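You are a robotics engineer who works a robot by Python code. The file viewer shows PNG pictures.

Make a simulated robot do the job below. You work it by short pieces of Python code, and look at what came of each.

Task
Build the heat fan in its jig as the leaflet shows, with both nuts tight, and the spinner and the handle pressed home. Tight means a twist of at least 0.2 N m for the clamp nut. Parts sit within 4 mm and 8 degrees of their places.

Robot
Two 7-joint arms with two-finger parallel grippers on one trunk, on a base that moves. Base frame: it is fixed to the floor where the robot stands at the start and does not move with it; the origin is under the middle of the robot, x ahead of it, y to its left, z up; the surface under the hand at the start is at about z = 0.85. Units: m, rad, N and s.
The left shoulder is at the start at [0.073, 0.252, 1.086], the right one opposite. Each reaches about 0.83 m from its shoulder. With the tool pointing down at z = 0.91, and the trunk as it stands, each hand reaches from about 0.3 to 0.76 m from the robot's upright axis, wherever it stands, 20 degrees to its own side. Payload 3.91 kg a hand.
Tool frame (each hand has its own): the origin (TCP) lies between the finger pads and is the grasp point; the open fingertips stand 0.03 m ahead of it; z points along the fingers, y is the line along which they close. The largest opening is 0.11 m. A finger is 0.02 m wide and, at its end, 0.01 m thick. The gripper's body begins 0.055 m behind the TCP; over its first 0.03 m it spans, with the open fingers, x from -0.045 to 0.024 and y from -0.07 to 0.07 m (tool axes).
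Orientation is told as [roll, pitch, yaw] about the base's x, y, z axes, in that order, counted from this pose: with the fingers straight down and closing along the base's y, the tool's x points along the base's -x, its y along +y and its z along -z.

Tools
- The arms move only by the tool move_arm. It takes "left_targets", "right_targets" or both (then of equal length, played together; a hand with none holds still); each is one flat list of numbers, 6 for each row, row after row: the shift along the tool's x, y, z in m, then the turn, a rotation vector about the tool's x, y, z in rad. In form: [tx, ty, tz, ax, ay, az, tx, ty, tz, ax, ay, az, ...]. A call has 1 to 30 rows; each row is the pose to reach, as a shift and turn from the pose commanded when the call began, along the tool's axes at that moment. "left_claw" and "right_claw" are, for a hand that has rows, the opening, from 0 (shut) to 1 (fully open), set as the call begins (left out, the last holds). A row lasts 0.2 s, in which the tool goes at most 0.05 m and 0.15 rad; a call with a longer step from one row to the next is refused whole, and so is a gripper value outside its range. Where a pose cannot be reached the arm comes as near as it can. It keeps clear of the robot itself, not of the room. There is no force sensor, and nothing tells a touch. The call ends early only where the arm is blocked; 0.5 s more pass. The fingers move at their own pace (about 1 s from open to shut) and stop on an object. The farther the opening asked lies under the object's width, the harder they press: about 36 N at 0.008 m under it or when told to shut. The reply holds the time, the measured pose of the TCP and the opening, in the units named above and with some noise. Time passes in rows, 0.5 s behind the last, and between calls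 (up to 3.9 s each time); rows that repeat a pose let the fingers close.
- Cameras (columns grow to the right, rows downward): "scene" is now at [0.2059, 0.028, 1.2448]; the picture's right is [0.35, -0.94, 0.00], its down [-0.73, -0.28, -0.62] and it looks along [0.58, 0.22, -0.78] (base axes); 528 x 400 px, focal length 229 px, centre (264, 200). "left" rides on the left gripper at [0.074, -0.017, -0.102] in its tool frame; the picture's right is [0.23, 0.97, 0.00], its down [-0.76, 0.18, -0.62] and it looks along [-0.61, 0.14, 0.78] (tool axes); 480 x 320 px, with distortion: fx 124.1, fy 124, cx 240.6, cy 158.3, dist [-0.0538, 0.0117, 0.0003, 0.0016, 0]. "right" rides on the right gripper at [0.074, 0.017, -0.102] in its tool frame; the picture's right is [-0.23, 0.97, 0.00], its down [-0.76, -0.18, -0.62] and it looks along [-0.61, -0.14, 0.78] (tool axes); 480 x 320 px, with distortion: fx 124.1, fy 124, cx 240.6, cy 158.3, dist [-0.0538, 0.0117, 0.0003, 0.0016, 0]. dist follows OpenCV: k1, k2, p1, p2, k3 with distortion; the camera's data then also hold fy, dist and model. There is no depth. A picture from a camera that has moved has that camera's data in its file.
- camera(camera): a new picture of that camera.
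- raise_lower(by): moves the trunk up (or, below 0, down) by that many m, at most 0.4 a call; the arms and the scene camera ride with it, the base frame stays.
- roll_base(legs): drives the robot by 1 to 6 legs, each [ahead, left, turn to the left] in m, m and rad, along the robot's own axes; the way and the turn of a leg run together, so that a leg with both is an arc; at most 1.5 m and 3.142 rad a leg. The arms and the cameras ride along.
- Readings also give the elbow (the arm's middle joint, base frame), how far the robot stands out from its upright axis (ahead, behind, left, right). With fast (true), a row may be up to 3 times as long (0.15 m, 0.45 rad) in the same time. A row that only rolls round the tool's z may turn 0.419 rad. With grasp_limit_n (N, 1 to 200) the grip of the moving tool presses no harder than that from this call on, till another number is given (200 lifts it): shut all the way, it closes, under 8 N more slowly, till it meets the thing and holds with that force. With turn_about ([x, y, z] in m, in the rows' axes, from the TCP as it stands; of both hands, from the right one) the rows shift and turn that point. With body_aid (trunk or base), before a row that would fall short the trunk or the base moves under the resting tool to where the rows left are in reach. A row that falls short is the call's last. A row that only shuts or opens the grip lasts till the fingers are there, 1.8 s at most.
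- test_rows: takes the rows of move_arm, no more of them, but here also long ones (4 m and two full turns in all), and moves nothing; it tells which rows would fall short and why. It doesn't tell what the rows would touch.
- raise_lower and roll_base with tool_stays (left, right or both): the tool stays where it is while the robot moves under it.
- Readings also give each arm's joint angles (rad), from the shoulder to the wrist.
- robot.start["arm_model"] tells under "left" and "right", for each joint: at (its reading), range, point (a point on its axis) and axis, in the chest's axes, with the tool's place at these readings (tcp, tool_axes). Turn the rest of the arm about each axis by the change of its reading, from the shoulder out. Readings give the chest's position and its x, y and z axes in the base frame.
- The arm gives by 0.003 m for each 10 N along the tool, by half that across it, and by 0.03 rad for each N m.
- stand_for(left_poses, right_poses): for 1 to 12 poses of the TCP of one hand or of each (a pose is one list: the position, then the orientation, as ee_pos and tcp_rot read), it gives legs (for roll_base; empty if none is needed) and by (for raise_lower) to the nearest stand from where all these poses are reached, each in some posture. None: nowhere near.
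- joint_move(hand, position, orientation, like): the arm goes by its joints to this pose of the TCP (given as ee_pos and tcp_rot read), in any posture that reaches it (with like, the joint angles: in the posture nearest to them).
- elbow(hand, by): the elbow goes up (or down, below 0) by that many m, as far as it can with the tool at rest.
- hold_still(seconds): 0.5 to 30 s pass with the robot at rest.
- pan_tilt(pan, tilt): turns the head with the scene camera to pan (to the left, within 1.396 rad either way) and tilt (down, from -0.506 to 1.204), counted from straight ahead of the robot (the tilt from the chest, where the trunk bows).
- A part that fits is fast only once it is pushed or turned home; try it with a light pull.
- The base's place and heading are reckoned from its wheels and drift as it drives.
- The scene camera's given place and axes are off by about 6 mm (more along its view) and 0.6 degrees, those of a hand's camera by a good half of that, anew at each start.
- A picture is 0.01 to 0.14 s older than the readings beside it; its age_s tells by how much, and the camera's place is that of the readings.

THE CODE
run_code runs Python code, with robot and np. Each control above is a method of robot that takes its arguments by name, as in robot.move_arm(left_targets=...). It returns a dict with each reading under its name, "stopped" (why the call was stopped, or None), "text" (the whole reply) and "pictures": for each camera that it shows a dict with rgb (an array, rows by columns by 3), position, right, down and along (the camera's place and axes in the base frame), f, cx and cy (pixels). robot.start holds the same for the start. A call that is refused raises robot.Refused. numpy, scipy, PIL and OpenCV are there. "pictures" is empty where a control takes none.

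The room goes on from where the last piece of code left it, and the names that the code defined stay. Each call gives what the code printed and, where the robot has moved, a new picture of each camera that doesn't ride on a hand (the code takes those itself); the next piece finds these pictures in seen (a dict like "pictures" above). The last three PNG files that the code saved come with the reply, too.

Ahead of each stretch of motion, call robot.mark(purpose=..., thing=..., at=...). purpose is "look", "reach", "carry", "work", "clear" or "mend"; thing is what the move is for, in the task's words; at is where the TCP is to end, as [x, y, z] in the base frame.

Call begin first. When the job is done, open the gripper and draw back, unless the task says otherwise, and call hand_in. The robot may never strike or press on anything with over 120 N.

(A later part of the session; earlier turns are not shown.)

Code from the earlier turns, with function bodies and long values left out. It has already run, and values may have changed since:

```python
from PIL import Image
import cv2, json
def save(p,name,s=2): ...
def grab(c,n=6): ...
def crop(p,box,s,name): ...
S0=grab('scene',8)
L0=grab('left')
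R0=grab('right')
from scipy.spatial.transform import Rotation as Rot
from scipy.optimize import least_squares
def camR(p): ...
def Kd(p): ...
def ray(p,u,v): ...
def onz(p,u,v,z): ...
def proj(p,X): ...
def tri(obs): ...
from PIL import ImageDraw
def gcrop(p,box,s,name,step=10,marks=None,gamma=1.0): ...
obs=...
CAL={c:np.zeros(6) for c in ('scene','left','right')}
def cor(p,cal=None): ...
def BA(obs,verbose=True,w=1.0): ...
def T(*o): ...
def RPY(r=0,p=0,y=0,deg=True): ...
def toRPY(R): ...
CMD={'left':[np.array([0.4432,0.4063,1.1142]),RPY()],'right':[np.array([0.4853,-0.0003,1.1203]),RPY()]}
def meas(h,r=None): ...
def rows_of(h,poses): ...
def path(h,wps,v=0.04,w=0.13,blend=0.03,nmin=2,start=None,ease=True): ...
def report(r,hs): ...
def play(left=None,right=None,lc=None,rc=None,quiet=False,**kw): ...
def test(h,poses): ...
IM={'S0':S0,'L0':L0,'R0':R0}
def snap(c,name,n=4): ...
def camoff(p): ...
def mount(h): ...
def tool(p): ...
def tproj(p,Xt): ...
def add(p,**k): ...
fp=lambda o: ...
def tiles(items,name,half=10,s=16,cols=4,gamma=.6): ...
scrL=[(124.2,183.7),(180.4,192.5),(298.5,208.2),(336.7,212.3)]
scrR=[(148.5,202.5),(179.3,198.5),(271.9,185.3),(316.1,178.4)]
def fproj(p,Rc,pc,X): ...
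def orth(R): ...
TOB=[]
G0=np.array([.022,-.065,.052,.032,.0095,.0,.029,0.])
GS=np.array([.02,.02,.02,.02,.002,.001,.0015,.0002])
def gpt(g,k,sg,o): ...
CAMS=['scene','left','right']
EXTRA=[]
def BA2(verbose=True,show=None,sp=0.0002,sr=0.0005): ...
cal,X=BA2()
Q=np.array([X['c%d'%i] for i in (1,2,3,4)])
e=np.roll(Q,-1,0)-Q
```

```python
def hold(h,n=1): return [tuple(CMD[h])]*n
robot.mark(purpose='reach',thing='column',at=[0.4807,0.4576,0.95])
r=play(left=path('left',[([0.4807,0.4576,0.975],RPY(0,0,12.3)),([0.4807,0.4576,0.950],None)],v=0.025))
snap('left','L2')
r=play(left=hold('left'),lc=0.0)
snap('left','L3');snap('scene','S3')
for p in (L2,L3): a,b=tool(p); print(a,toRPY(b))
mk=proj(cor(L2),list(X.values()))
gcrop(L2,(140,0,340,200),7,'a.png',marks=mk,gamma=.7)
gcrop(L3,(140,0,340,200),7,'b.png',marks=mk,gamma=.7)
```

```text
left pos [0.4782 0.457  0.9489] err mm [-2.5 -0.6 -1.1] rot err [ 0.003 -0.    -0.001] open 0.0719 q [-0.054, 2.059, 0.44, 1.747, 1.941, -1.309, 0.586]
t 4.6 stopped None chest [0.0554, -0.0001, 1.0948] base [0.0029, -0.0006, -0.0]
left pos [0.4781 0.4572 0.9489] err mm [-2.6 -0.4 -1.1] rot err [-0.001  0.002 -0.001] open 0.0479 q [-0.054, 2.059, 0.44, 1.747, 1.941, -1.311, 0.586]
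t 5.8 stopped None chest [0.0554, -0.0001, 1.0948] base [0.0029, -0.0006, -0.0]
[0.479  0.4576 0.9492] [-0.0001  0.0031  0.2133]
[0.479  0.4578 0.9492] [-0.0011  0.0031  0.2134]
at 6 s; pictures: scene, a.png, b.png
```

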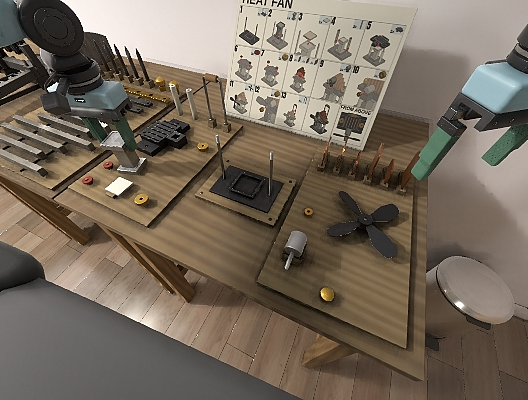

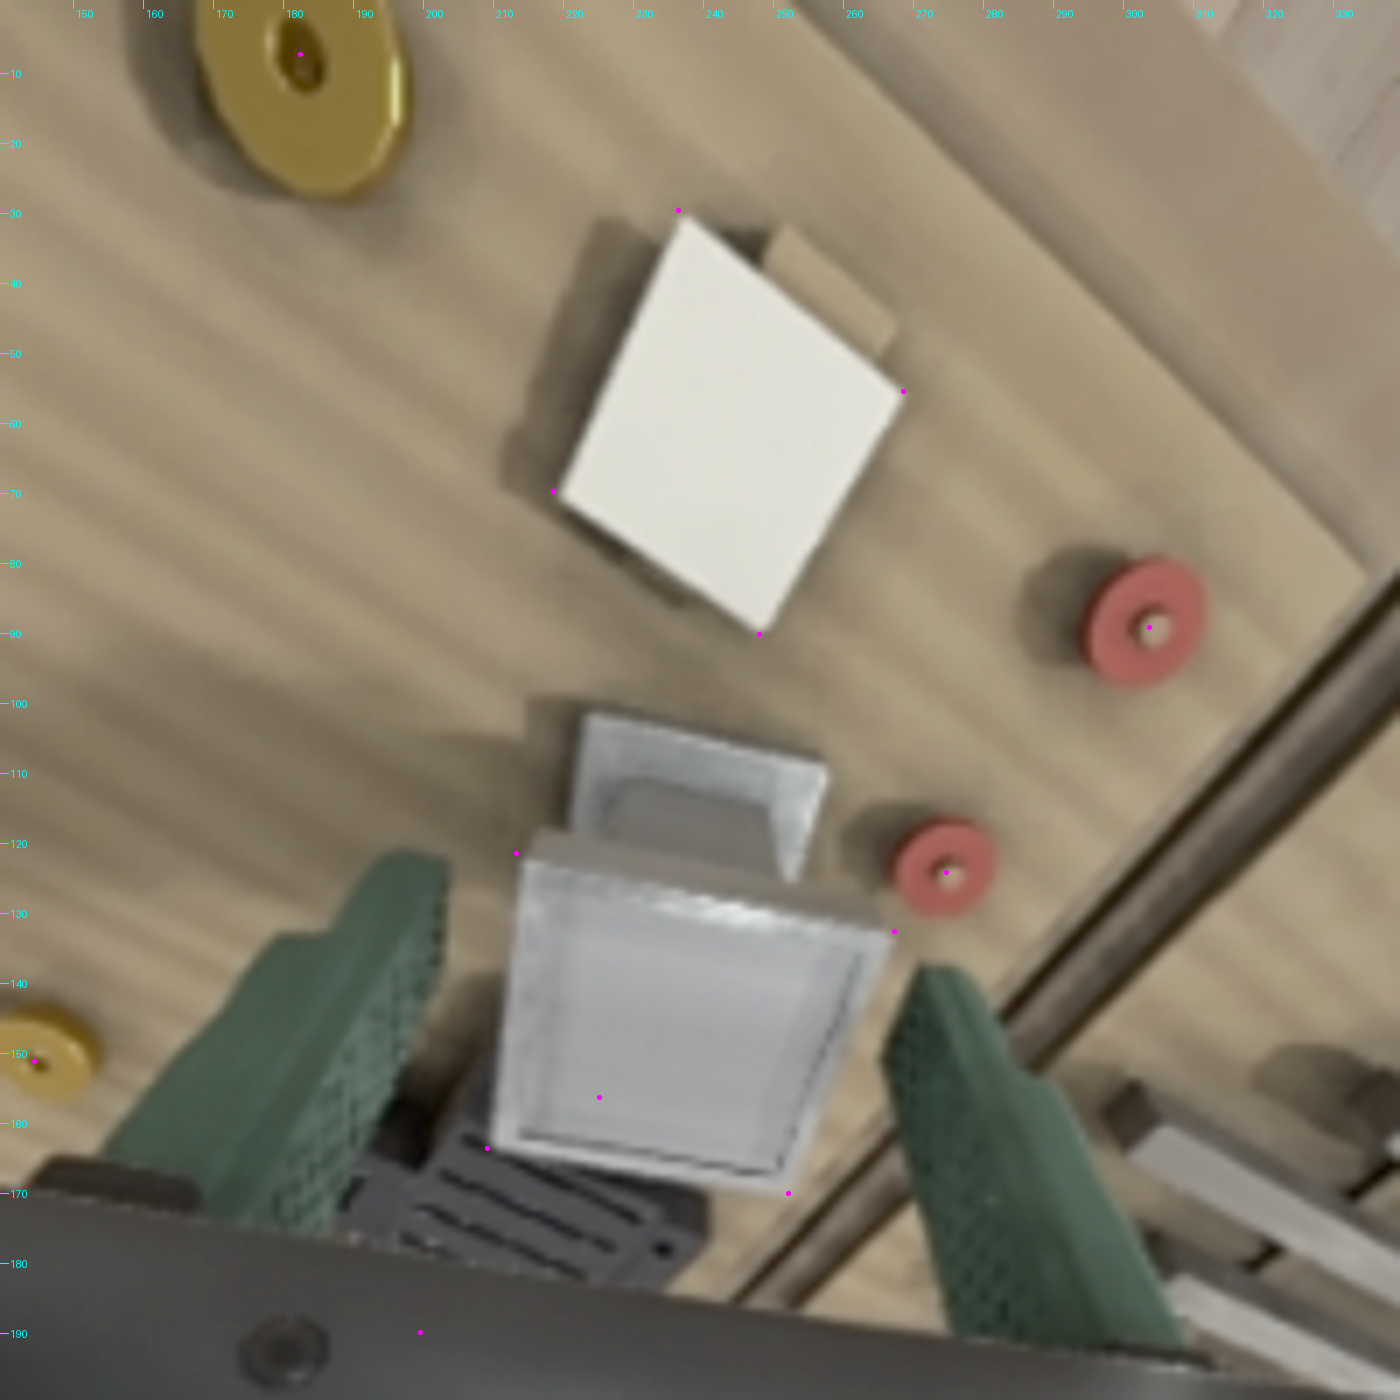

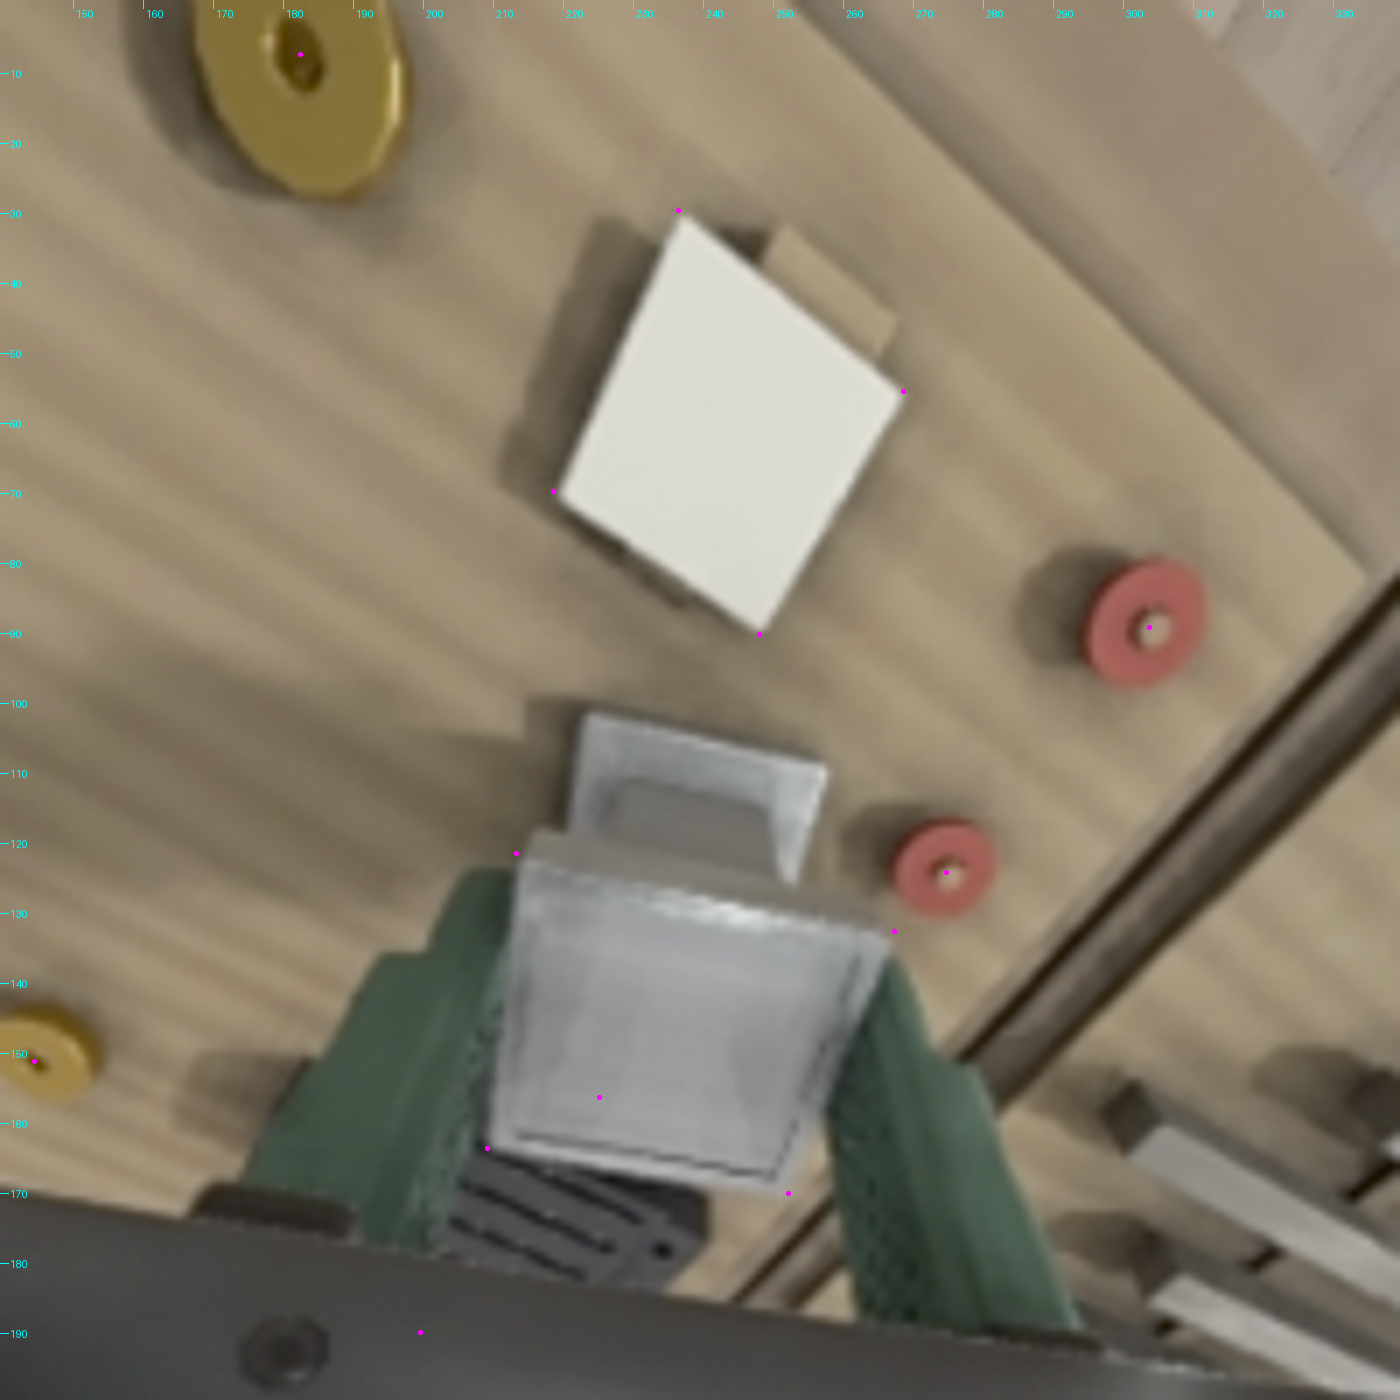

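```python
add(L2,nut1=(182.4,7.8),m1=(236.8,29.8),m2=(269,55.7),m3=(248.5,90.2),m4=(218.8,70.2),red1=(303.9,89.4),red2=(275.2,124.6),c1=(214,122),c2=(267.4,133),c3=(251.7,170),c4=(209.3,163.4),nut2=(145,151.4))
JY=-4.7
robot.mark(purpose='carry',thing='column',at=[0.5132,0.182,0.952])
pl=path('left',[([0.481,0.45,1.03],RPY(0,0,11)),([0.495,0.33,1.10],RPY(0,0,3)),([0.5132,0.182,1.10],RPY(0,0,JY)),([0.5132,0.182,0.967],None)],blend=0.035)
print(len(pl)); print(np.array([a for a,b in pl]))
test('left',pl)
```

```text
15
[[0.4808 0.4558 0.9687]
 [0.4809 0.4524 1.002 ]
 [0.4824 0.4382 1.0325]
 [0.4857 0.4096 1.0536]
 [0.4895 0.3774 1.0724]
 [0.4933 0.3449 1.0901]
 [0.4975 0.3101 1.0992]
 [0.502  0.2731 1.1   ]
 [0.5066 0.2359 1.1   ]
 [0.5109 0.2011 1.0977]
 [0.513  0.1835 1.0779]
 [0.5132 0.182  1.0419]
 [0.5132 0.182  1.0045]
 [0.5132 0.182  0.9782]
 [0.5132 0.182  0.967 ]]
every row is in reach
at 6 s; pictures: scene
```

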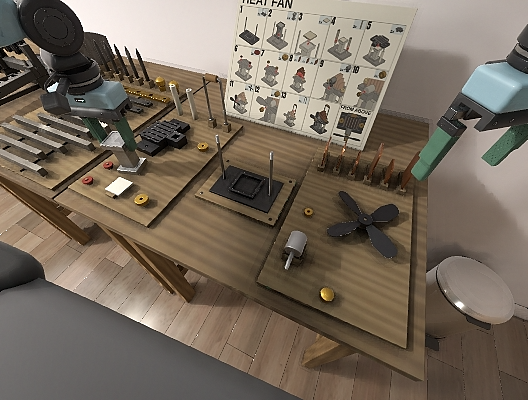

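```python
r=play(left=pl)
def look(h,name):
    p=snap(h,name); a,b=tool(p); print(name,'tool',a,np.round(np.degrees(toRPY(b)),2),'cmd-err mm',np.round((a-CMD[h][0])*1e3,1),'rot',np.round(Rot.from_matrix(b@CMD[h][1].T).as_rotvec(),4)); return p
look('left','L4');snap('scene','S4');snap('right','R2')
mk=proj(cor(L4),list(X.values()))
gcrop(L4,(130,50,350,200),7,'a.png',marks=mk,gamma=.6)
gcrop(S4,(190,110,300,230),12,'b.png',marks=proj(cor(S4),list(X.values())),gamma=.6)
save(L4,'c.png',3)
```

```text
left pos [0.5115 0.1839 0.9668] err mm [-1.7  1.9 -0.2] rot err [-0.003 -0.001 -0.004] open 0.0479 q [-0.52, 2.519, 1.093, 1.782, 1.951, -1.34, 0.929]
t 9.2 stopped None chest [0.0559, 0.0001, 1.0972] base [0.0029, -0.0006, -0.0]
L4 tool [0.512  0.1841 0.9669] [-0.12  0.03 -5.04] cmd-err mm [-1.2  2.1 -0.1] rot [-0.002   0.0007 -0.0059]
at 9 s; pictures: scene, a.png, b.png, c.png
```

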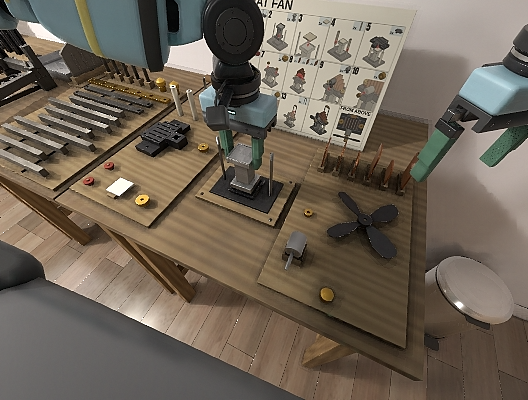

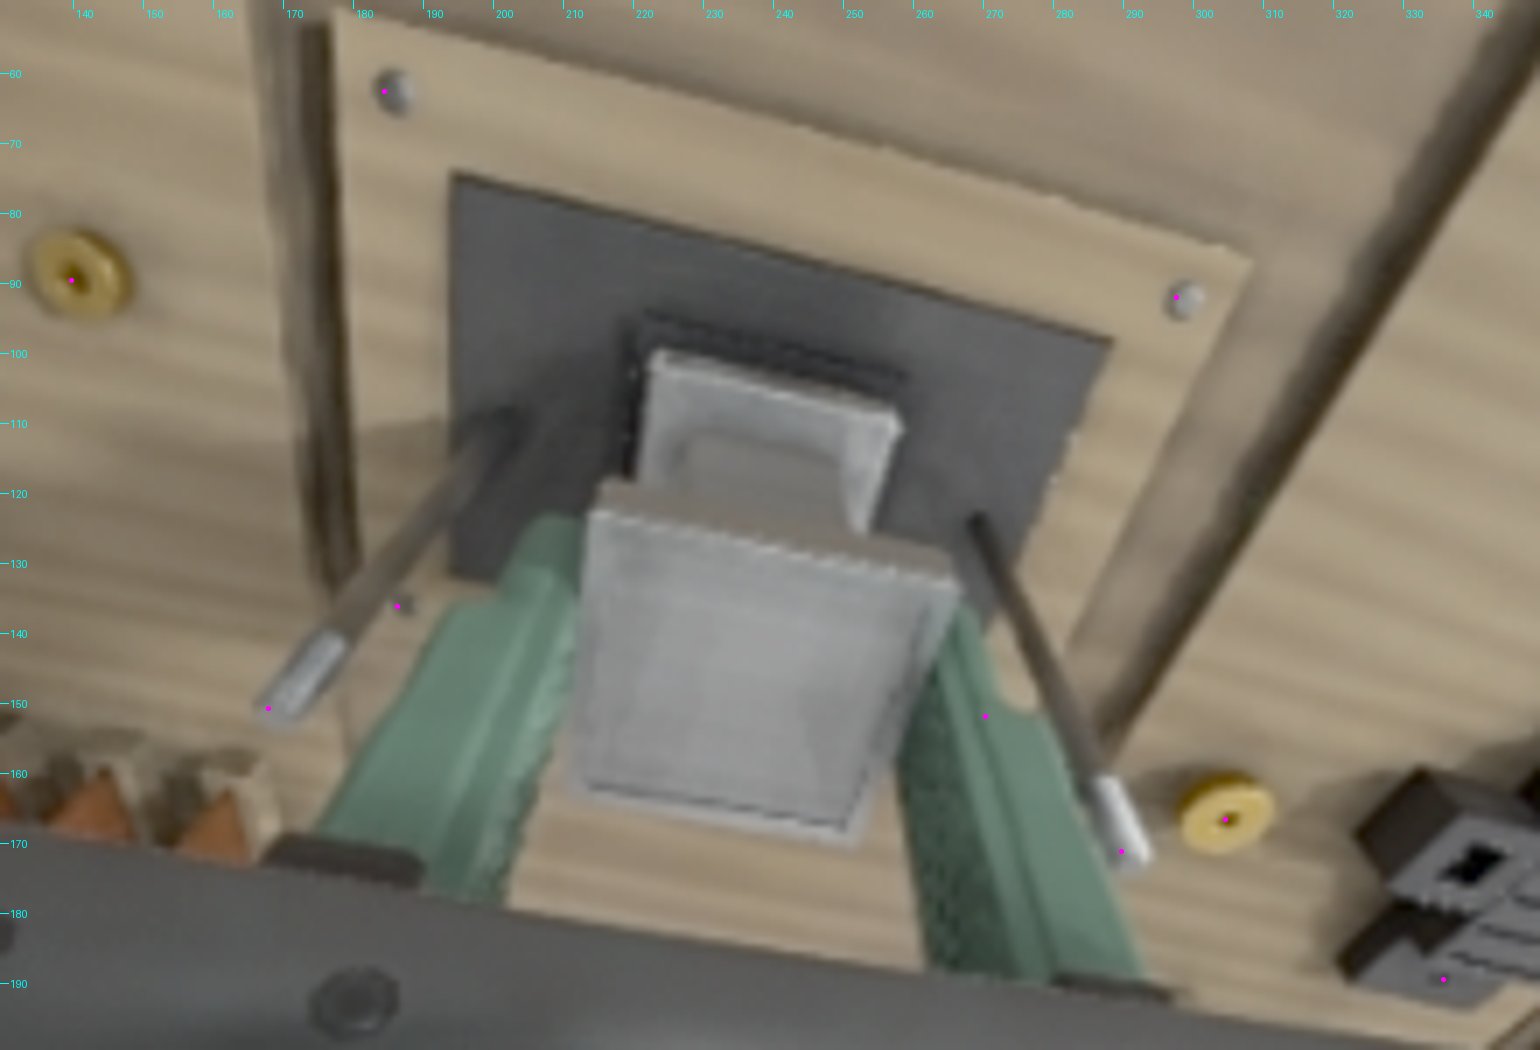

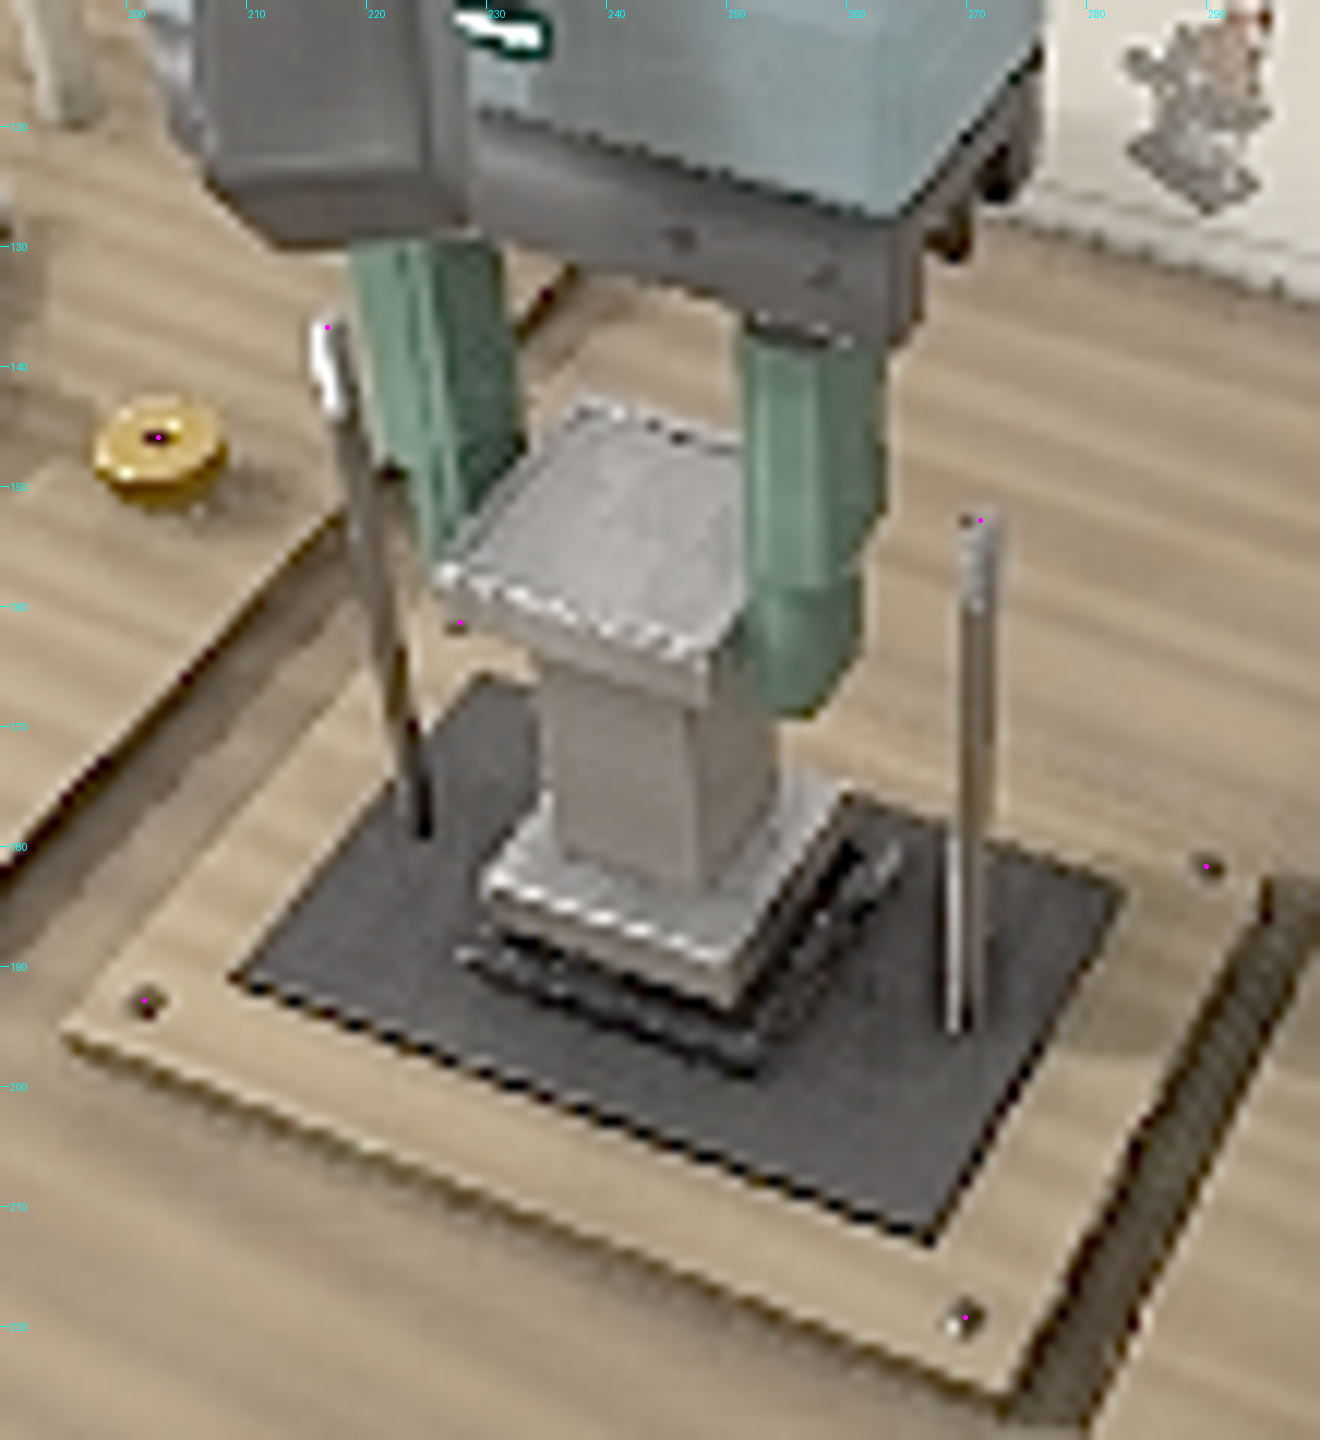

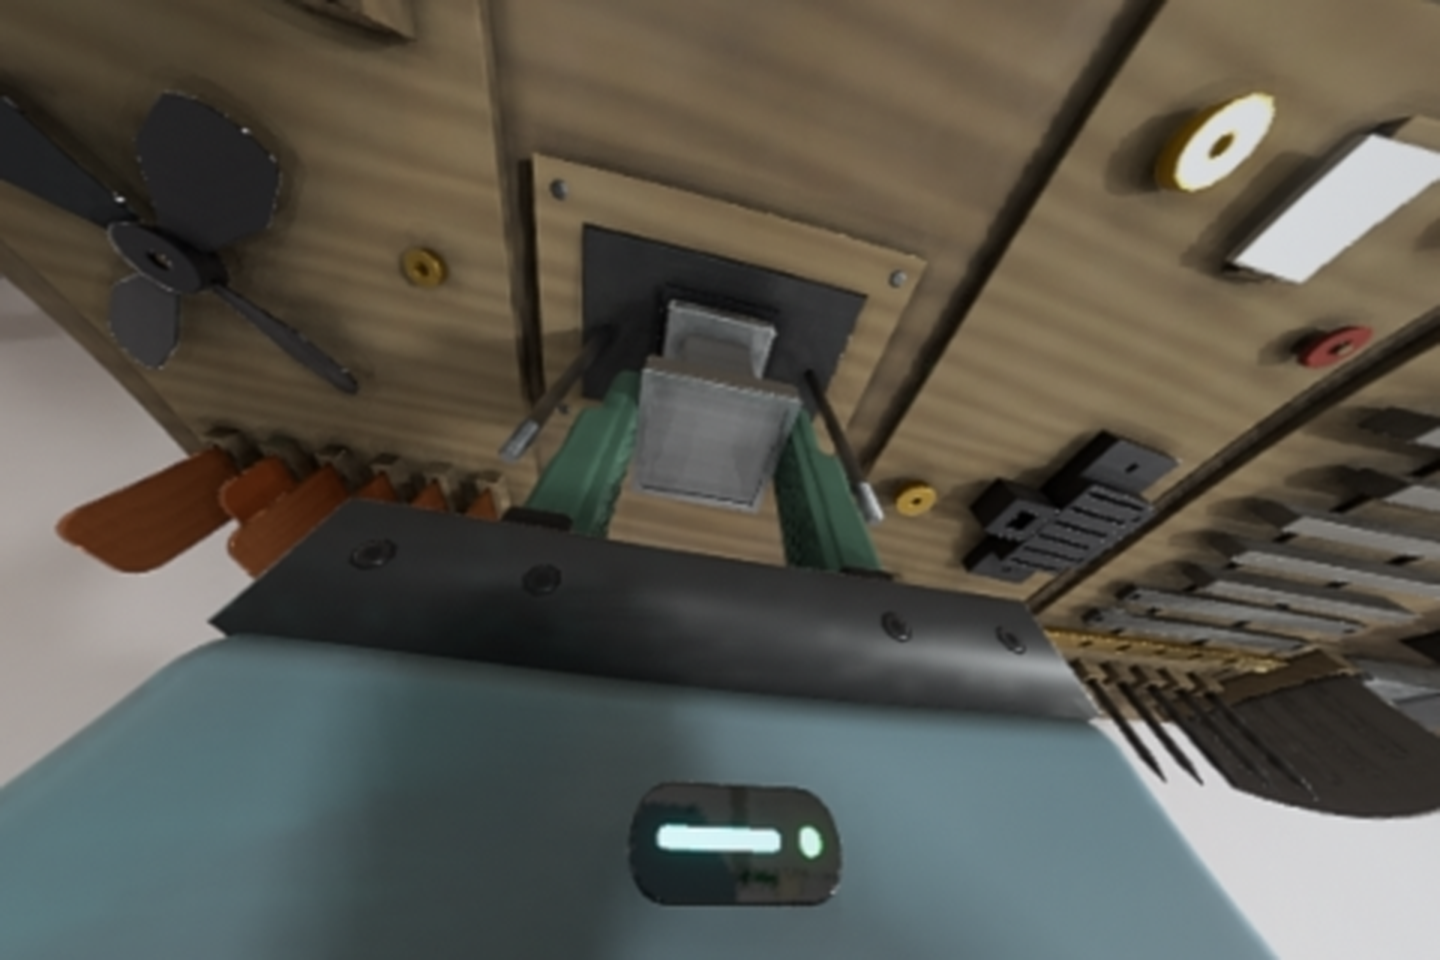

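```python
add(L4,FR=(185.8,62.6),FL=(298.6,92.4),BR=(187.2,136.1),rodR=(168.8,151.2),rodL=(291.1,171.9),nut2=(305.1,166.6),collar=(140.4,89.4),hole2=(336.5,189.6),nut1=(406.3,48.3),hub=(53.3,86.7),hole1=(376.7,155.3))
import inspect
def name_of(p):
    for k,v in IM.items():
        if v is p: return k
def BA2(verbose=True,show=None,sp=0.0008,sr=0.0015,keep=True):
    names=[k for k in obs if len(obs[k])>=2]; idx={k:i for i,k in enumerate(names)}
    X0=np.array([tri([(cor(p),u,v) for p,u,v in obs[k]])[0] for k in names])
    ims={}
    for k in names:
        for p,u,v in obs[k]: ims.setdefault(id(p),[p,[],[],orth(camR(p))]); ims[id(p)][1].append(idx[k]); ims[id(p)][2].append([u,v])
    ims=list(ims.values()); ni=len(ims)
    sig={'scene':np.array([.004,.004,.008,.007,.007,.007]),'left':np.array([.0025,.0025,.005,.004,.004,.004])};sig['right']=sig['left']
    ref={'left':L0,'right':R0}; o1=26+6*ni
    def f(x,det=False):
        cal={c:x[6*i:6*i+6] for i,c in enumerate(CAMS)}; g=x[18:26]; Xs=x[o1:].reshape(-1,3); r=[]; D={}
        for j,(p,ii,uv,R) in enumerate(ims):
            e=x[26+6*j:32+6*j]; c=cal[p['cam']]+e
            d=fproj(p,R@Rot.from_rotvec(c[3:]).as_matrix(),np.array(p['position'])+R@c[:3],Xs[ii])-uv
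            r.append(d.ravel()/.25); r.append(e/np.r_[[sp]*3,[sr]*3])
            if det:
                for i,dd in zip(ii,d): D.setdefault(names[i],[]).append(np.round(dd,1))
        for c in ('left','right'):
            t,M=mount(c); o=[a for a in TOB if a[0]==c]
            d=fproj(ref[c],M@Rot.from_rotvec(cal[c][3:]).as_matrix(),t+M@cal[c][:3],np.array([gpt(g,*a[1:4]) for a in o]))-[a[4:] for a in o]
            r.append(d.ravel()/.3)
            if det: D['tool'+c]=np.round(d.ravel(),1)
        for c in CAMS: r.append(cal[c]/sig[c])
        r.append((g-G0)/GS)
        for fn in EXTRA: r.append(np.atleast_1d(fn(dict(zip(names,Xs)))))
        return D if det else np.concatenate(r)
    s=least_squares(f,np.r_[CAL['scene'],CAL['left'],CAL['right'],G0,np.zeros(6*ni),X0.ravel()],x_scale=1e-3,loss='soft_l1',f_scale=2,max_nfev=25)
    cal={c:s.x[6*i:6*i+6] for i,c in enumerate(CAMS)}; Xd=dict(zip(names,s.x[o1:].reshape(-1,3))); D=f(s.x,True)
    sd=np.sqrt(np.diag(np.linalg.inv(s.jac.T@s.jac)))
    for j,(p,ii,uv,R) in enumerate(ims):
        e=s.x[26+6*j:32+6*j]
        if keep: p['e']=e
        if verbose: print(name_of(p),'shift mm',np.round(R@e[:3]*1e3,1),'rot',np.round(R@e[3:],4))
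    if verbose:
        for i,c in enumerate(CAMS): print(c,cal[c],'sd',sd[6*i:6*i+6])
        print('g',s.x[18:26],'cost',s.cost,len(s.fun))
        for k in names:
            if show is None or k in show: print(k,Xd[k],np.round(sd[o1+3*idx[k]:o1+3*idx[k]+3]*1e3,1),' '.join('(%.1f %.1f)'%tuple(a) for a in D[k]))
    return cal,Xd
def cor(p,cal=None):
    c=(CAL[p['cam']]+p.get('e',0)) if cal is None else cal
    R=orth(camR(p))
    q=dict(p); q['position']=np.array(p['position'])+R@c[:3]
    q['right'],q['down'],q['along']=(R@Rot.from_rotvec(c[3:]).as_matrix()).T
    return q
cal,X_=BA2(sp=.0001,sr=.0002,show=['FL','FR','BR','rodL','rodR','nut2','collar'],keep=False)
cal,X=BA2(); CAL.update(cal)
```

```text
S0 shift mm [ 0.  0. -0.] rot [-0. -0. -0.]
L0 shift mm [-0.1  0.1 -0. ] rot [ 0.0001  0.0001 -0.    ]
R0 shift mm [0.  0.1 0. ] rot [ 0. -0.  0.]
L1 shift mm [0.1 0.  0. ] rot [ 0.     -0.0001  0.    ]
R1 shift mm [ 0.  0. -0.] rot [0. 0. 0.]
L4 shift mm [-0.  -0.1 -0. ] rot [-0.0001  0.      0.    ]
L2 shift mm [-0.  -0.1  0. ] rot [-0.  0. -0.]
scene [-0.001  -0.0003  0.0066  0.0031  0.0092  0.0057] sd [0.001  0.0012 0.0015 0.0021 0.0019 0.001 ]
left [ 0.0035  0.0012  0.0091  0.0013  0.0034 -0.0009] sd [0.0001 0.0008 0.0013 0.0011 0.0007 0.0007]
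right [ 0.0042  0.0009 -0.0042 -0.0042  0.0067  0.0032] sd [0.0002 0.0008 0.0014 0.0012 0.0008 0.0008]
g [ 0.0229 -0.0662  0.0474  0.026   0.0098  0.0016  0.0291 -0.    ] cost 74.17497813870372 320
FL [0.4653 0.2672 0.8625] [0.5 0.3 1.6] (0.1 -0.1) (0.4 0.0) (0.1 0.0) (-0.0 -0.1) (0.1 0.1) (-0.2 -0.1)
FR [0.4524 0.106  0.8615] [0.5 0.3 1.6] (-0.1 -0.0) (0.3 -0.3) (0.2 0.2) (0.0 -0.1) (-0.3 0.1)
BR [0.5632 0.0968 0.8627] [0.7 0.4 1.7] (0.1 -0.1) (0.3 -0.2) (0.1 -0.1) (-0.2 0.1)
rodL [0.5193 0.2382 0.9777] [0.6 0.3 1.6] (0.0 -0.1) (0.0 0.3) (0.2 -0.2) (-0.2 -0.1)
rodR [0.5103 0.1266 0.9783] [0.5 0.2 1.5] (-0.1 0.1) (-0.3 -0.2) (0.4 0.3) (-0.2 -0.1) (0.1 -0.0)
nut2 [0.5931 0.334  0.8754] [0.6 0.3 1.6] (-0.0 0.1) (0.3 -0.0) (-0.1 0.1) (0.2 0.1) (0.3 -0.1) (-0.1 0.1) (-0.2 -0.0)
collar [0.4917 0.0395 0.8682] [0.5 0.3 1.5] (-0.1 0.2) (-0.1 -0.2) (0.2 0.2) (-0.0 -0.0) (0.0 0.2)
S0 shift mm [ 0.1  0.  -0. ] rot [-0.0001 -0.0001 -0.0004]
L0 shift mm [-0.4  0.5  0.3] rot [ 0.      0.0005 -0.0009]
R0 shift mm [0.3 0.6 0.3] rot [-0.     -0.0007  0.0002]
L1 shift mm [ 0.2 -0.1 -0.1] rot [0.0003 0.0002 0.    ]
R1 shift mm [ 0.   0.1 -0.2] rot [0.0008 0.0005 0.    ]
L4 shift mm [-0.1 -1.2 -0.2] rot [-0.0002 -0.0001  0.0009]
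L2 shift mm [-0.1 -0.1 -0.1] rot [-0.0004 -0.0004 -0.0002]
scene [ 0.     -0.0004  0.0078  0.0019  0.0085  0.0046] sd [0.0014 0.0016 0.0019 0.003  0.0026 0.002 ]
left [ 0.0037  0.0009  0.0105  0.      0.0018 -0.0012] sd [0.0002 0.0008 0.0016 0.0023 0.0014 0.0011]
right [ 0.004   0.0007 -0.0025 -0.0036  0.0051  0.0022] sd [0.0003 0.0009 0.0016 0.0023 0.0015 0.0013]
g [ 0.0232 -0.0655  0.0464  0.0255  0.0097  0.001   0.0289  0.    ] cost 59.368292557790596 320
FL [0.4663 0.2668 0.8604] [0.9 0.5 1.8] (0.1 -0.1) (0.4 0.1) (-0.0 -0.0) (-0.0 -0.2) (-0.0 0.1) (0.0 0.0)
FR [0.4532 0.1053 0.8602] [0.9 0.6 1.8] (-0.0 -0.1) (0.2 -0.1) (0.1 0.1) (0.0 -0.1) (-0.2 0.0)
BR [0.5639 0.0961 0.8617] [1.  0.7 1.9] (0.1 -0.2) (0.2 -0.1) (0.0 -0.2) (-0.1 0.0)
BL [0.578  0.2578 0.8597] [1.  0.6 1.9] (0.1 0.0) (0.0 -0.1) (-0.0 0.0)
rodL [0.5203 0.2378 0.976 ] [0.9 0.5 1.7] (0.0 -0.0) (0.0 0.3) (0.0 -0.3) (-0.1 -0.0)
rodR [0.511  0.1258 0.9771] [0.8 0.5 1.7] (-0.0 0.1) (-0.4 -0.1) (0.2 0.2) (-0.1 -0.0) (0.1 -0.0)
nut1 [0.4007 0.3653 0.8737] [0.8 0.5 1.8] (-0.1 0.0) (-0.1 0.3) (-0.2 0.1) (0.2 -0.0) (-0.1 -0.3) (0.1 0.0)
nut2 [0.5944 0.3337 0.8735] [1.  0.6 1.8] (0.1 -0.0) (0.2 -0.0) (-0.1 0.2) (0.2 0.0) (0.3 0.0) (-0.1 0.1) (-0.1 -0.2)
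collar [0.4924 0.0388 0.8672] [0.9 0.6 1.8] (-0.0 0.2) (-0.2 -0.0) (0.1 0.1) (0.0 -0.0) (0.1 0.1)
hub [ 0.5005 -0.0648  0.8825] [0.9 0.7 1.8] (-0.0 -0.2) (0.1 0.1) (-0.1 -0.2) (0.0 -0.1)
sl1 [0.7122 0.476  0.9472] [2.9 3.1 2.7] (-0.1 -0.1) (-0.1 -0.1)
sl2 [0.7106 0.4252 0.9458] [2.9 2.8 2.7] (-0.1 -0.1) (-0.1 -0.1)
hole1 [0.5447 0.4642 0.874 ] [1.  1.  1.9] (-0.2 -0.1) (-0.1 -0.3) (-0.2 0.2) (-0.2 -0.0) (0.3 0.0)
hole2 [0.6534 0.4461 0.8764] [1.2 0.9 2. ] (0.2 0.7) (0.0 -0.1) (0.7 0.1) (-0.0 0.2) (-0.3 0.1)
red1 [0.4053 0.5149 0.8711] [0.9 0.9 2.1] (0.1 -0.1) (0.2 -0.0) (-0.0 -0.1) (-0.0 0.0)
red2 [0.4605 0.5096 0.87  ] [1.  0.9 2.1] (-0.1 0.0) (-0.0 0.0) (0.2 0.2) (-0.2 -0.2)
tipshaft [0.3507 0.0451 0.9007] [0.9 0.7 1.8] (-0.1 0.0) (-0.3 -0.1) (0.0 0.2)
c1 [0.4633 0.4288 0.9402] [0.9 0.6 1.9] (-0.2 0.3) (0.1 0.0) (0.0 0.3) (-0.2 -0.1)
c2 [0.4526 0.4771 0.9391] [0.9 0.7 1.9] (0.1 -0.1) (0.4 -0.1) (-0.2 0.0) (0.1 -0.0)
c3 [0.4996 0.4864 0.9404] [1.1 0.8 2. ] (0.2 -0.2) (-0.1 0.2) (-0.1 -0.4) (0.4 0.1)
c4 [0.51   0.439  0.9417] [1.  0.6 1.8] (0.0 0.1) (-0.0 -0.1) (-0.1 -0.1) (0.1 0.2)
m1 [0.3926 0.4165 0.8711] [0.8 0.6 1.9] (-0.2 0.1) (-0.1 -0.0) (-0.0 0.0) (-0.0 0.0)
m2 [0.3963 0.4569 0.871 ] [0.8 0.7 1.9] (0.0 0.0) (-0.1 0.2) (0.3 -0.0) (-0.1 -0.0)
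m3 [0.4368 0.4527 0.8717] [0.9 0.7 2. ] (-0.1 0.1) (-0.4 -0.1) (0.3 0.1) (-0.1 0.1)
m4 [0.4323 0.4122 0.8729] [0.8 0.6 1.9] (0.3 -0.2) (0.1 0.0) (0.1 -0.0) (0.0 -0.1)
at 9 s; pictures: none, as the robot has not moved
```

```python
def sq(Q):
    Q=np.array(Q); e=np.roll(Q,-1,0)-Q; print('c',Q.mean(0),'sides',np.linalg.norm(e,axis=1),'ang',np.round(np.degrees(np.arctan2(e[:,1],e[:,0])),1))
print('plate FL',T((S0,208.3,190.6),(L4,288.7,98),(R0,338.3,69.3),(L0,179,94.3)))
print('plate FR',T((S0,267,212.7),(L4,194.2,74.4),(R0,281.3,77.2),(L0,121.5,77.3)))
print('rodL foot',T((S0,224.3,178.8),(L4,268.9,123.6),(R0,328.6,90.2),(L1,104,77.5)))
print('rodR foot',T((S0,269.2,195),(L4,201.5,110),(R0,286.3,95.7)))
print('rim FR inner top (far right)',T((S0,261,179.9),(L1,29.5,58.5)))
print('tray corner',T((S0,147.8,225.5),(L0,209.8,42.6),(R1,446,111)))
sq([onz(cor(S0),u,v,.867) for u,v in[(242,173.3),(261,179.9),(251.4,196),(231.7,188.1)]])
for z in (.866,.868,.87): print(z,onz(cor(L2),223.4,101.4,z),onz(cor(L2),258.1,109.2,z))
print('foot top',T((S0,116.3,170),(L2,258.1,109.2),(L1,257.5,103.5)),T((S0,135.3,171.8),(L2,223.4,101.4),(L1,229.3,97)))
gcrop(L4,(205,85,270,135),22,'a.png',gamma=.45)
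gcrop(R2,(315,110,385,175),20,'b.png',gamma=.7)
```

```text
plate FL (array([0.476 , 0.2544, 0.8617]), [array([0.2, 0.1]), array([-0.2,  0.1]), array([ 0.3, -0.2]), array([0.1, 0. ])])
plate FR (array([0.4652, 0.1153, 0.8609]), [array([0. , 0.2]), array([-0.4, -0.2]), array([0.3, 0.3]), array([ 0.1, -0.1])])
rodL foot (array([0.52  , 0.2365, 0.8644]), [array([ 0.5, -0.6]), array([0.3, 0.8]), array([-0.1, -0.1]), array([ 0.5, -1.5])])
rodR foot (array([0.5111, 0.1258, 0.8628]), [array([ 0.5, -0.4]), array([ 0.6, -0.8]), array([-0.,  0.])])
rim FR inner top (far right) (array([0.539 , 0.1558, 0.8706]), [array([ 0.1, -0.3]), array([ 0.4, -0.4])])
tray corner (array([0.3571, 0.3226, 0.8592]), [array([-0.1,  0.2]), array([-0.1,  0.1]), array([-0.1,  0.1])])
c [0.5184 0.1824 0.867 ] sides [0.0482 0.0507 0.0486 0.0493] ang [-95.1 177.2  83.3  -3.2]
0.866 [0.4641 0.4292 0.866 ] [0.453  0.4768 0.866 ]
0.868 [0.4635 0.4292 0.868 ] [0.4526 0.4763 0.868 ]
0.87 [0.463  0.4292 0.87  ] [0.4522 0.4758 0.87  ]
foot top (array([0.4515, 0.4752, 0.8718]), [array([ 0.3, -0.2]), array([-0. , -0.2]), array([ 0.4, -0.1])]) (array([0.4618, 0.4291, 0.8734]), [array([ 0.6, -0.4]), array([-0.1, -0.3]), array([ 0.7, -0.5])])
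at 9 s; pictures: a.png, b.png
```

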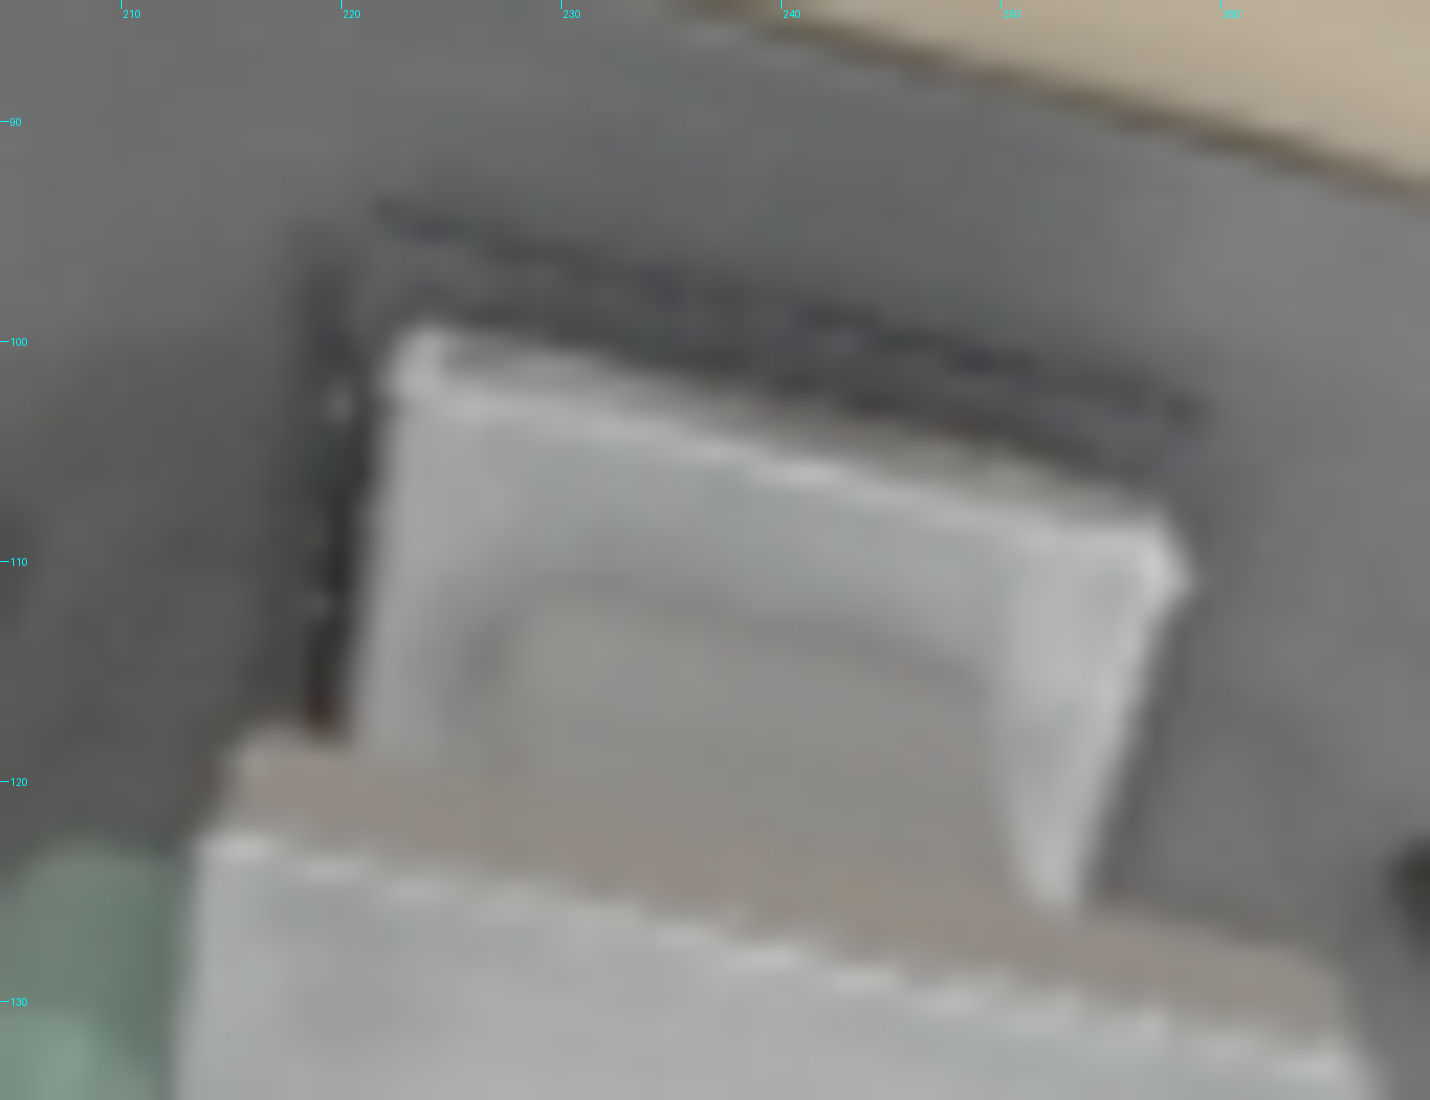

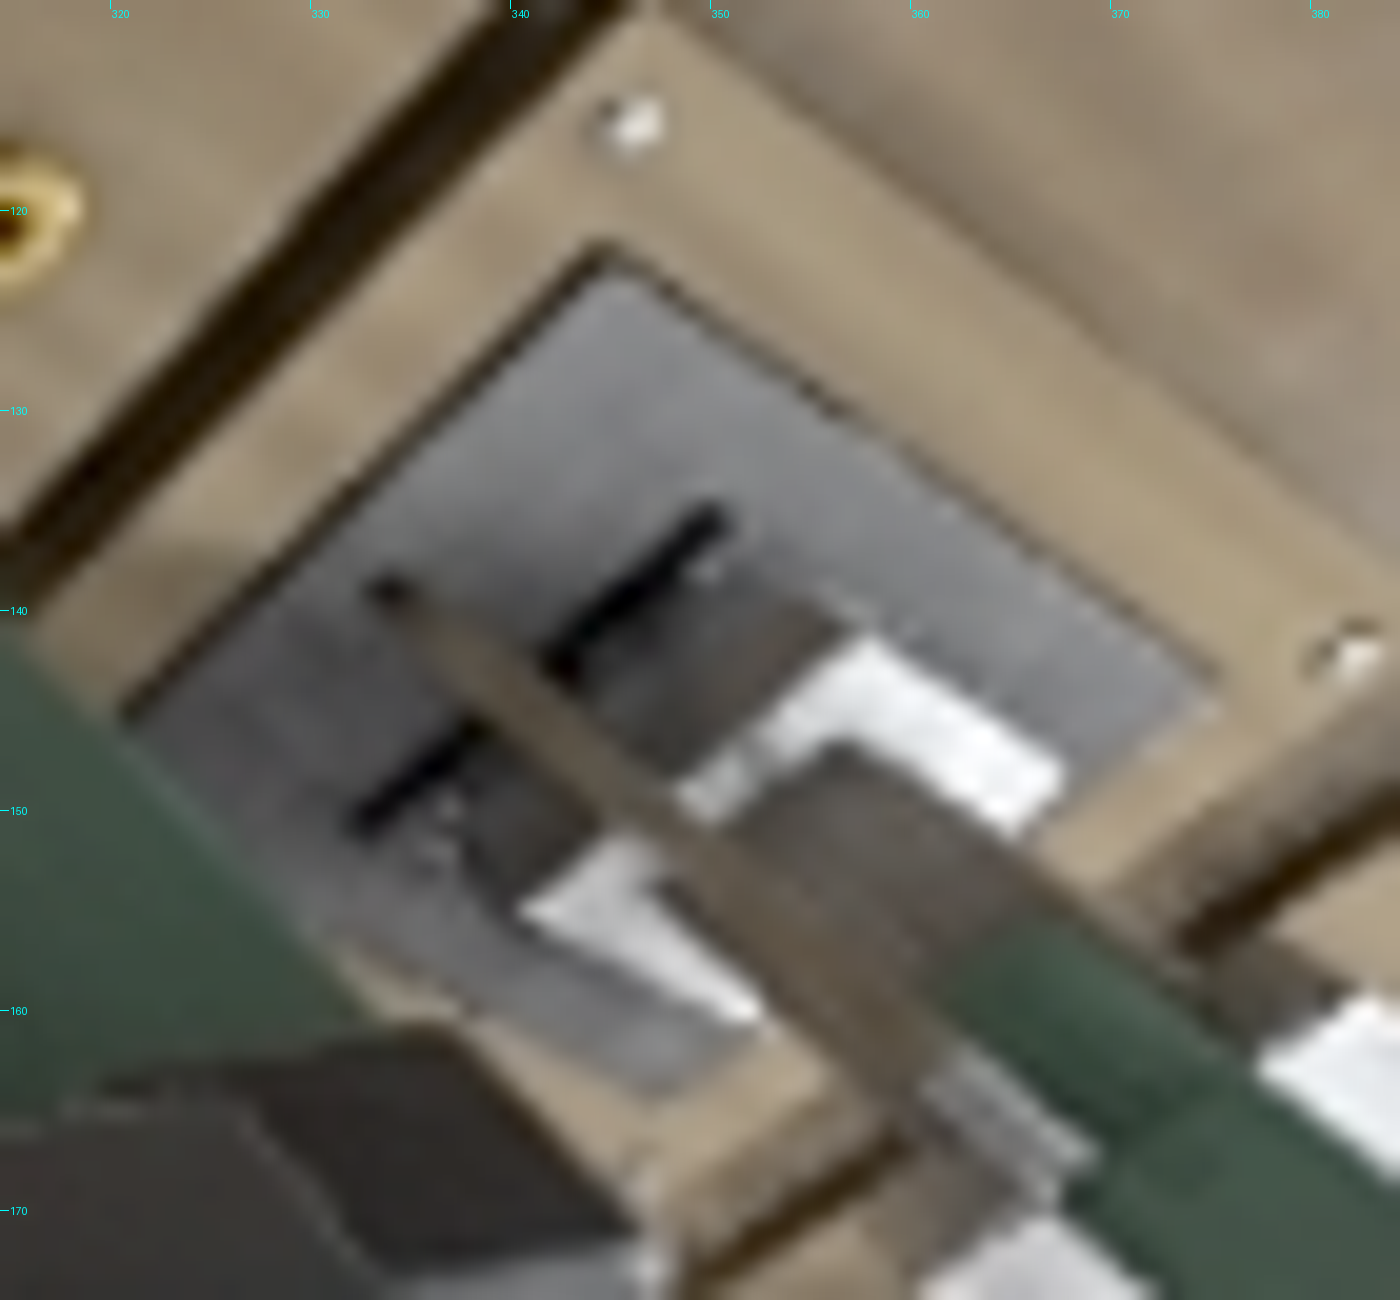

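```python
def rel(h,d,yaw=0): return (CMD[h][0]+np.array(d), Rot.from_euler('z',yaw,degrees=True).as_matrix()@CMD[h][1])
a=rel('left',[.0012,-.0011,-.004],0.3)
r=play(left=path('left',[a,(a[0]+[0,0,-.0105],None)],v=0.005))
look('left','L5');snap('scene','S5')
gcrop(L5,(130,50,350,200),7,'a.png',marks=proj(cor(L5),list(X.values())),gamma=.6)
gcrop(S5,(205,130,290,220),14,'b.png',gamma=.6)
```

```text
left pos [0.5134 0.1808 0.9512] err mm [-1.  -0.1 -1.3] rot err [-0.002 -0.001 -0.   ] open 0.0479 q [-0.588, 2.508, 1.152, 1.778, 1.894, -1.367, 0.96]
t 10.7 stopped None chest [0.0567, 0.0002, 1.0946] base [0.0029, -0.0006, -0.0]
L5 tool [0.5148 0.182  0.9533] [ 0.2   0.08 -4.43] cmd-err mm [0.4 1.1 0.8] rot [ 0.0036  0.0011 -0.0005]
at 11 s; pictures: scene, a.png, b.png
```

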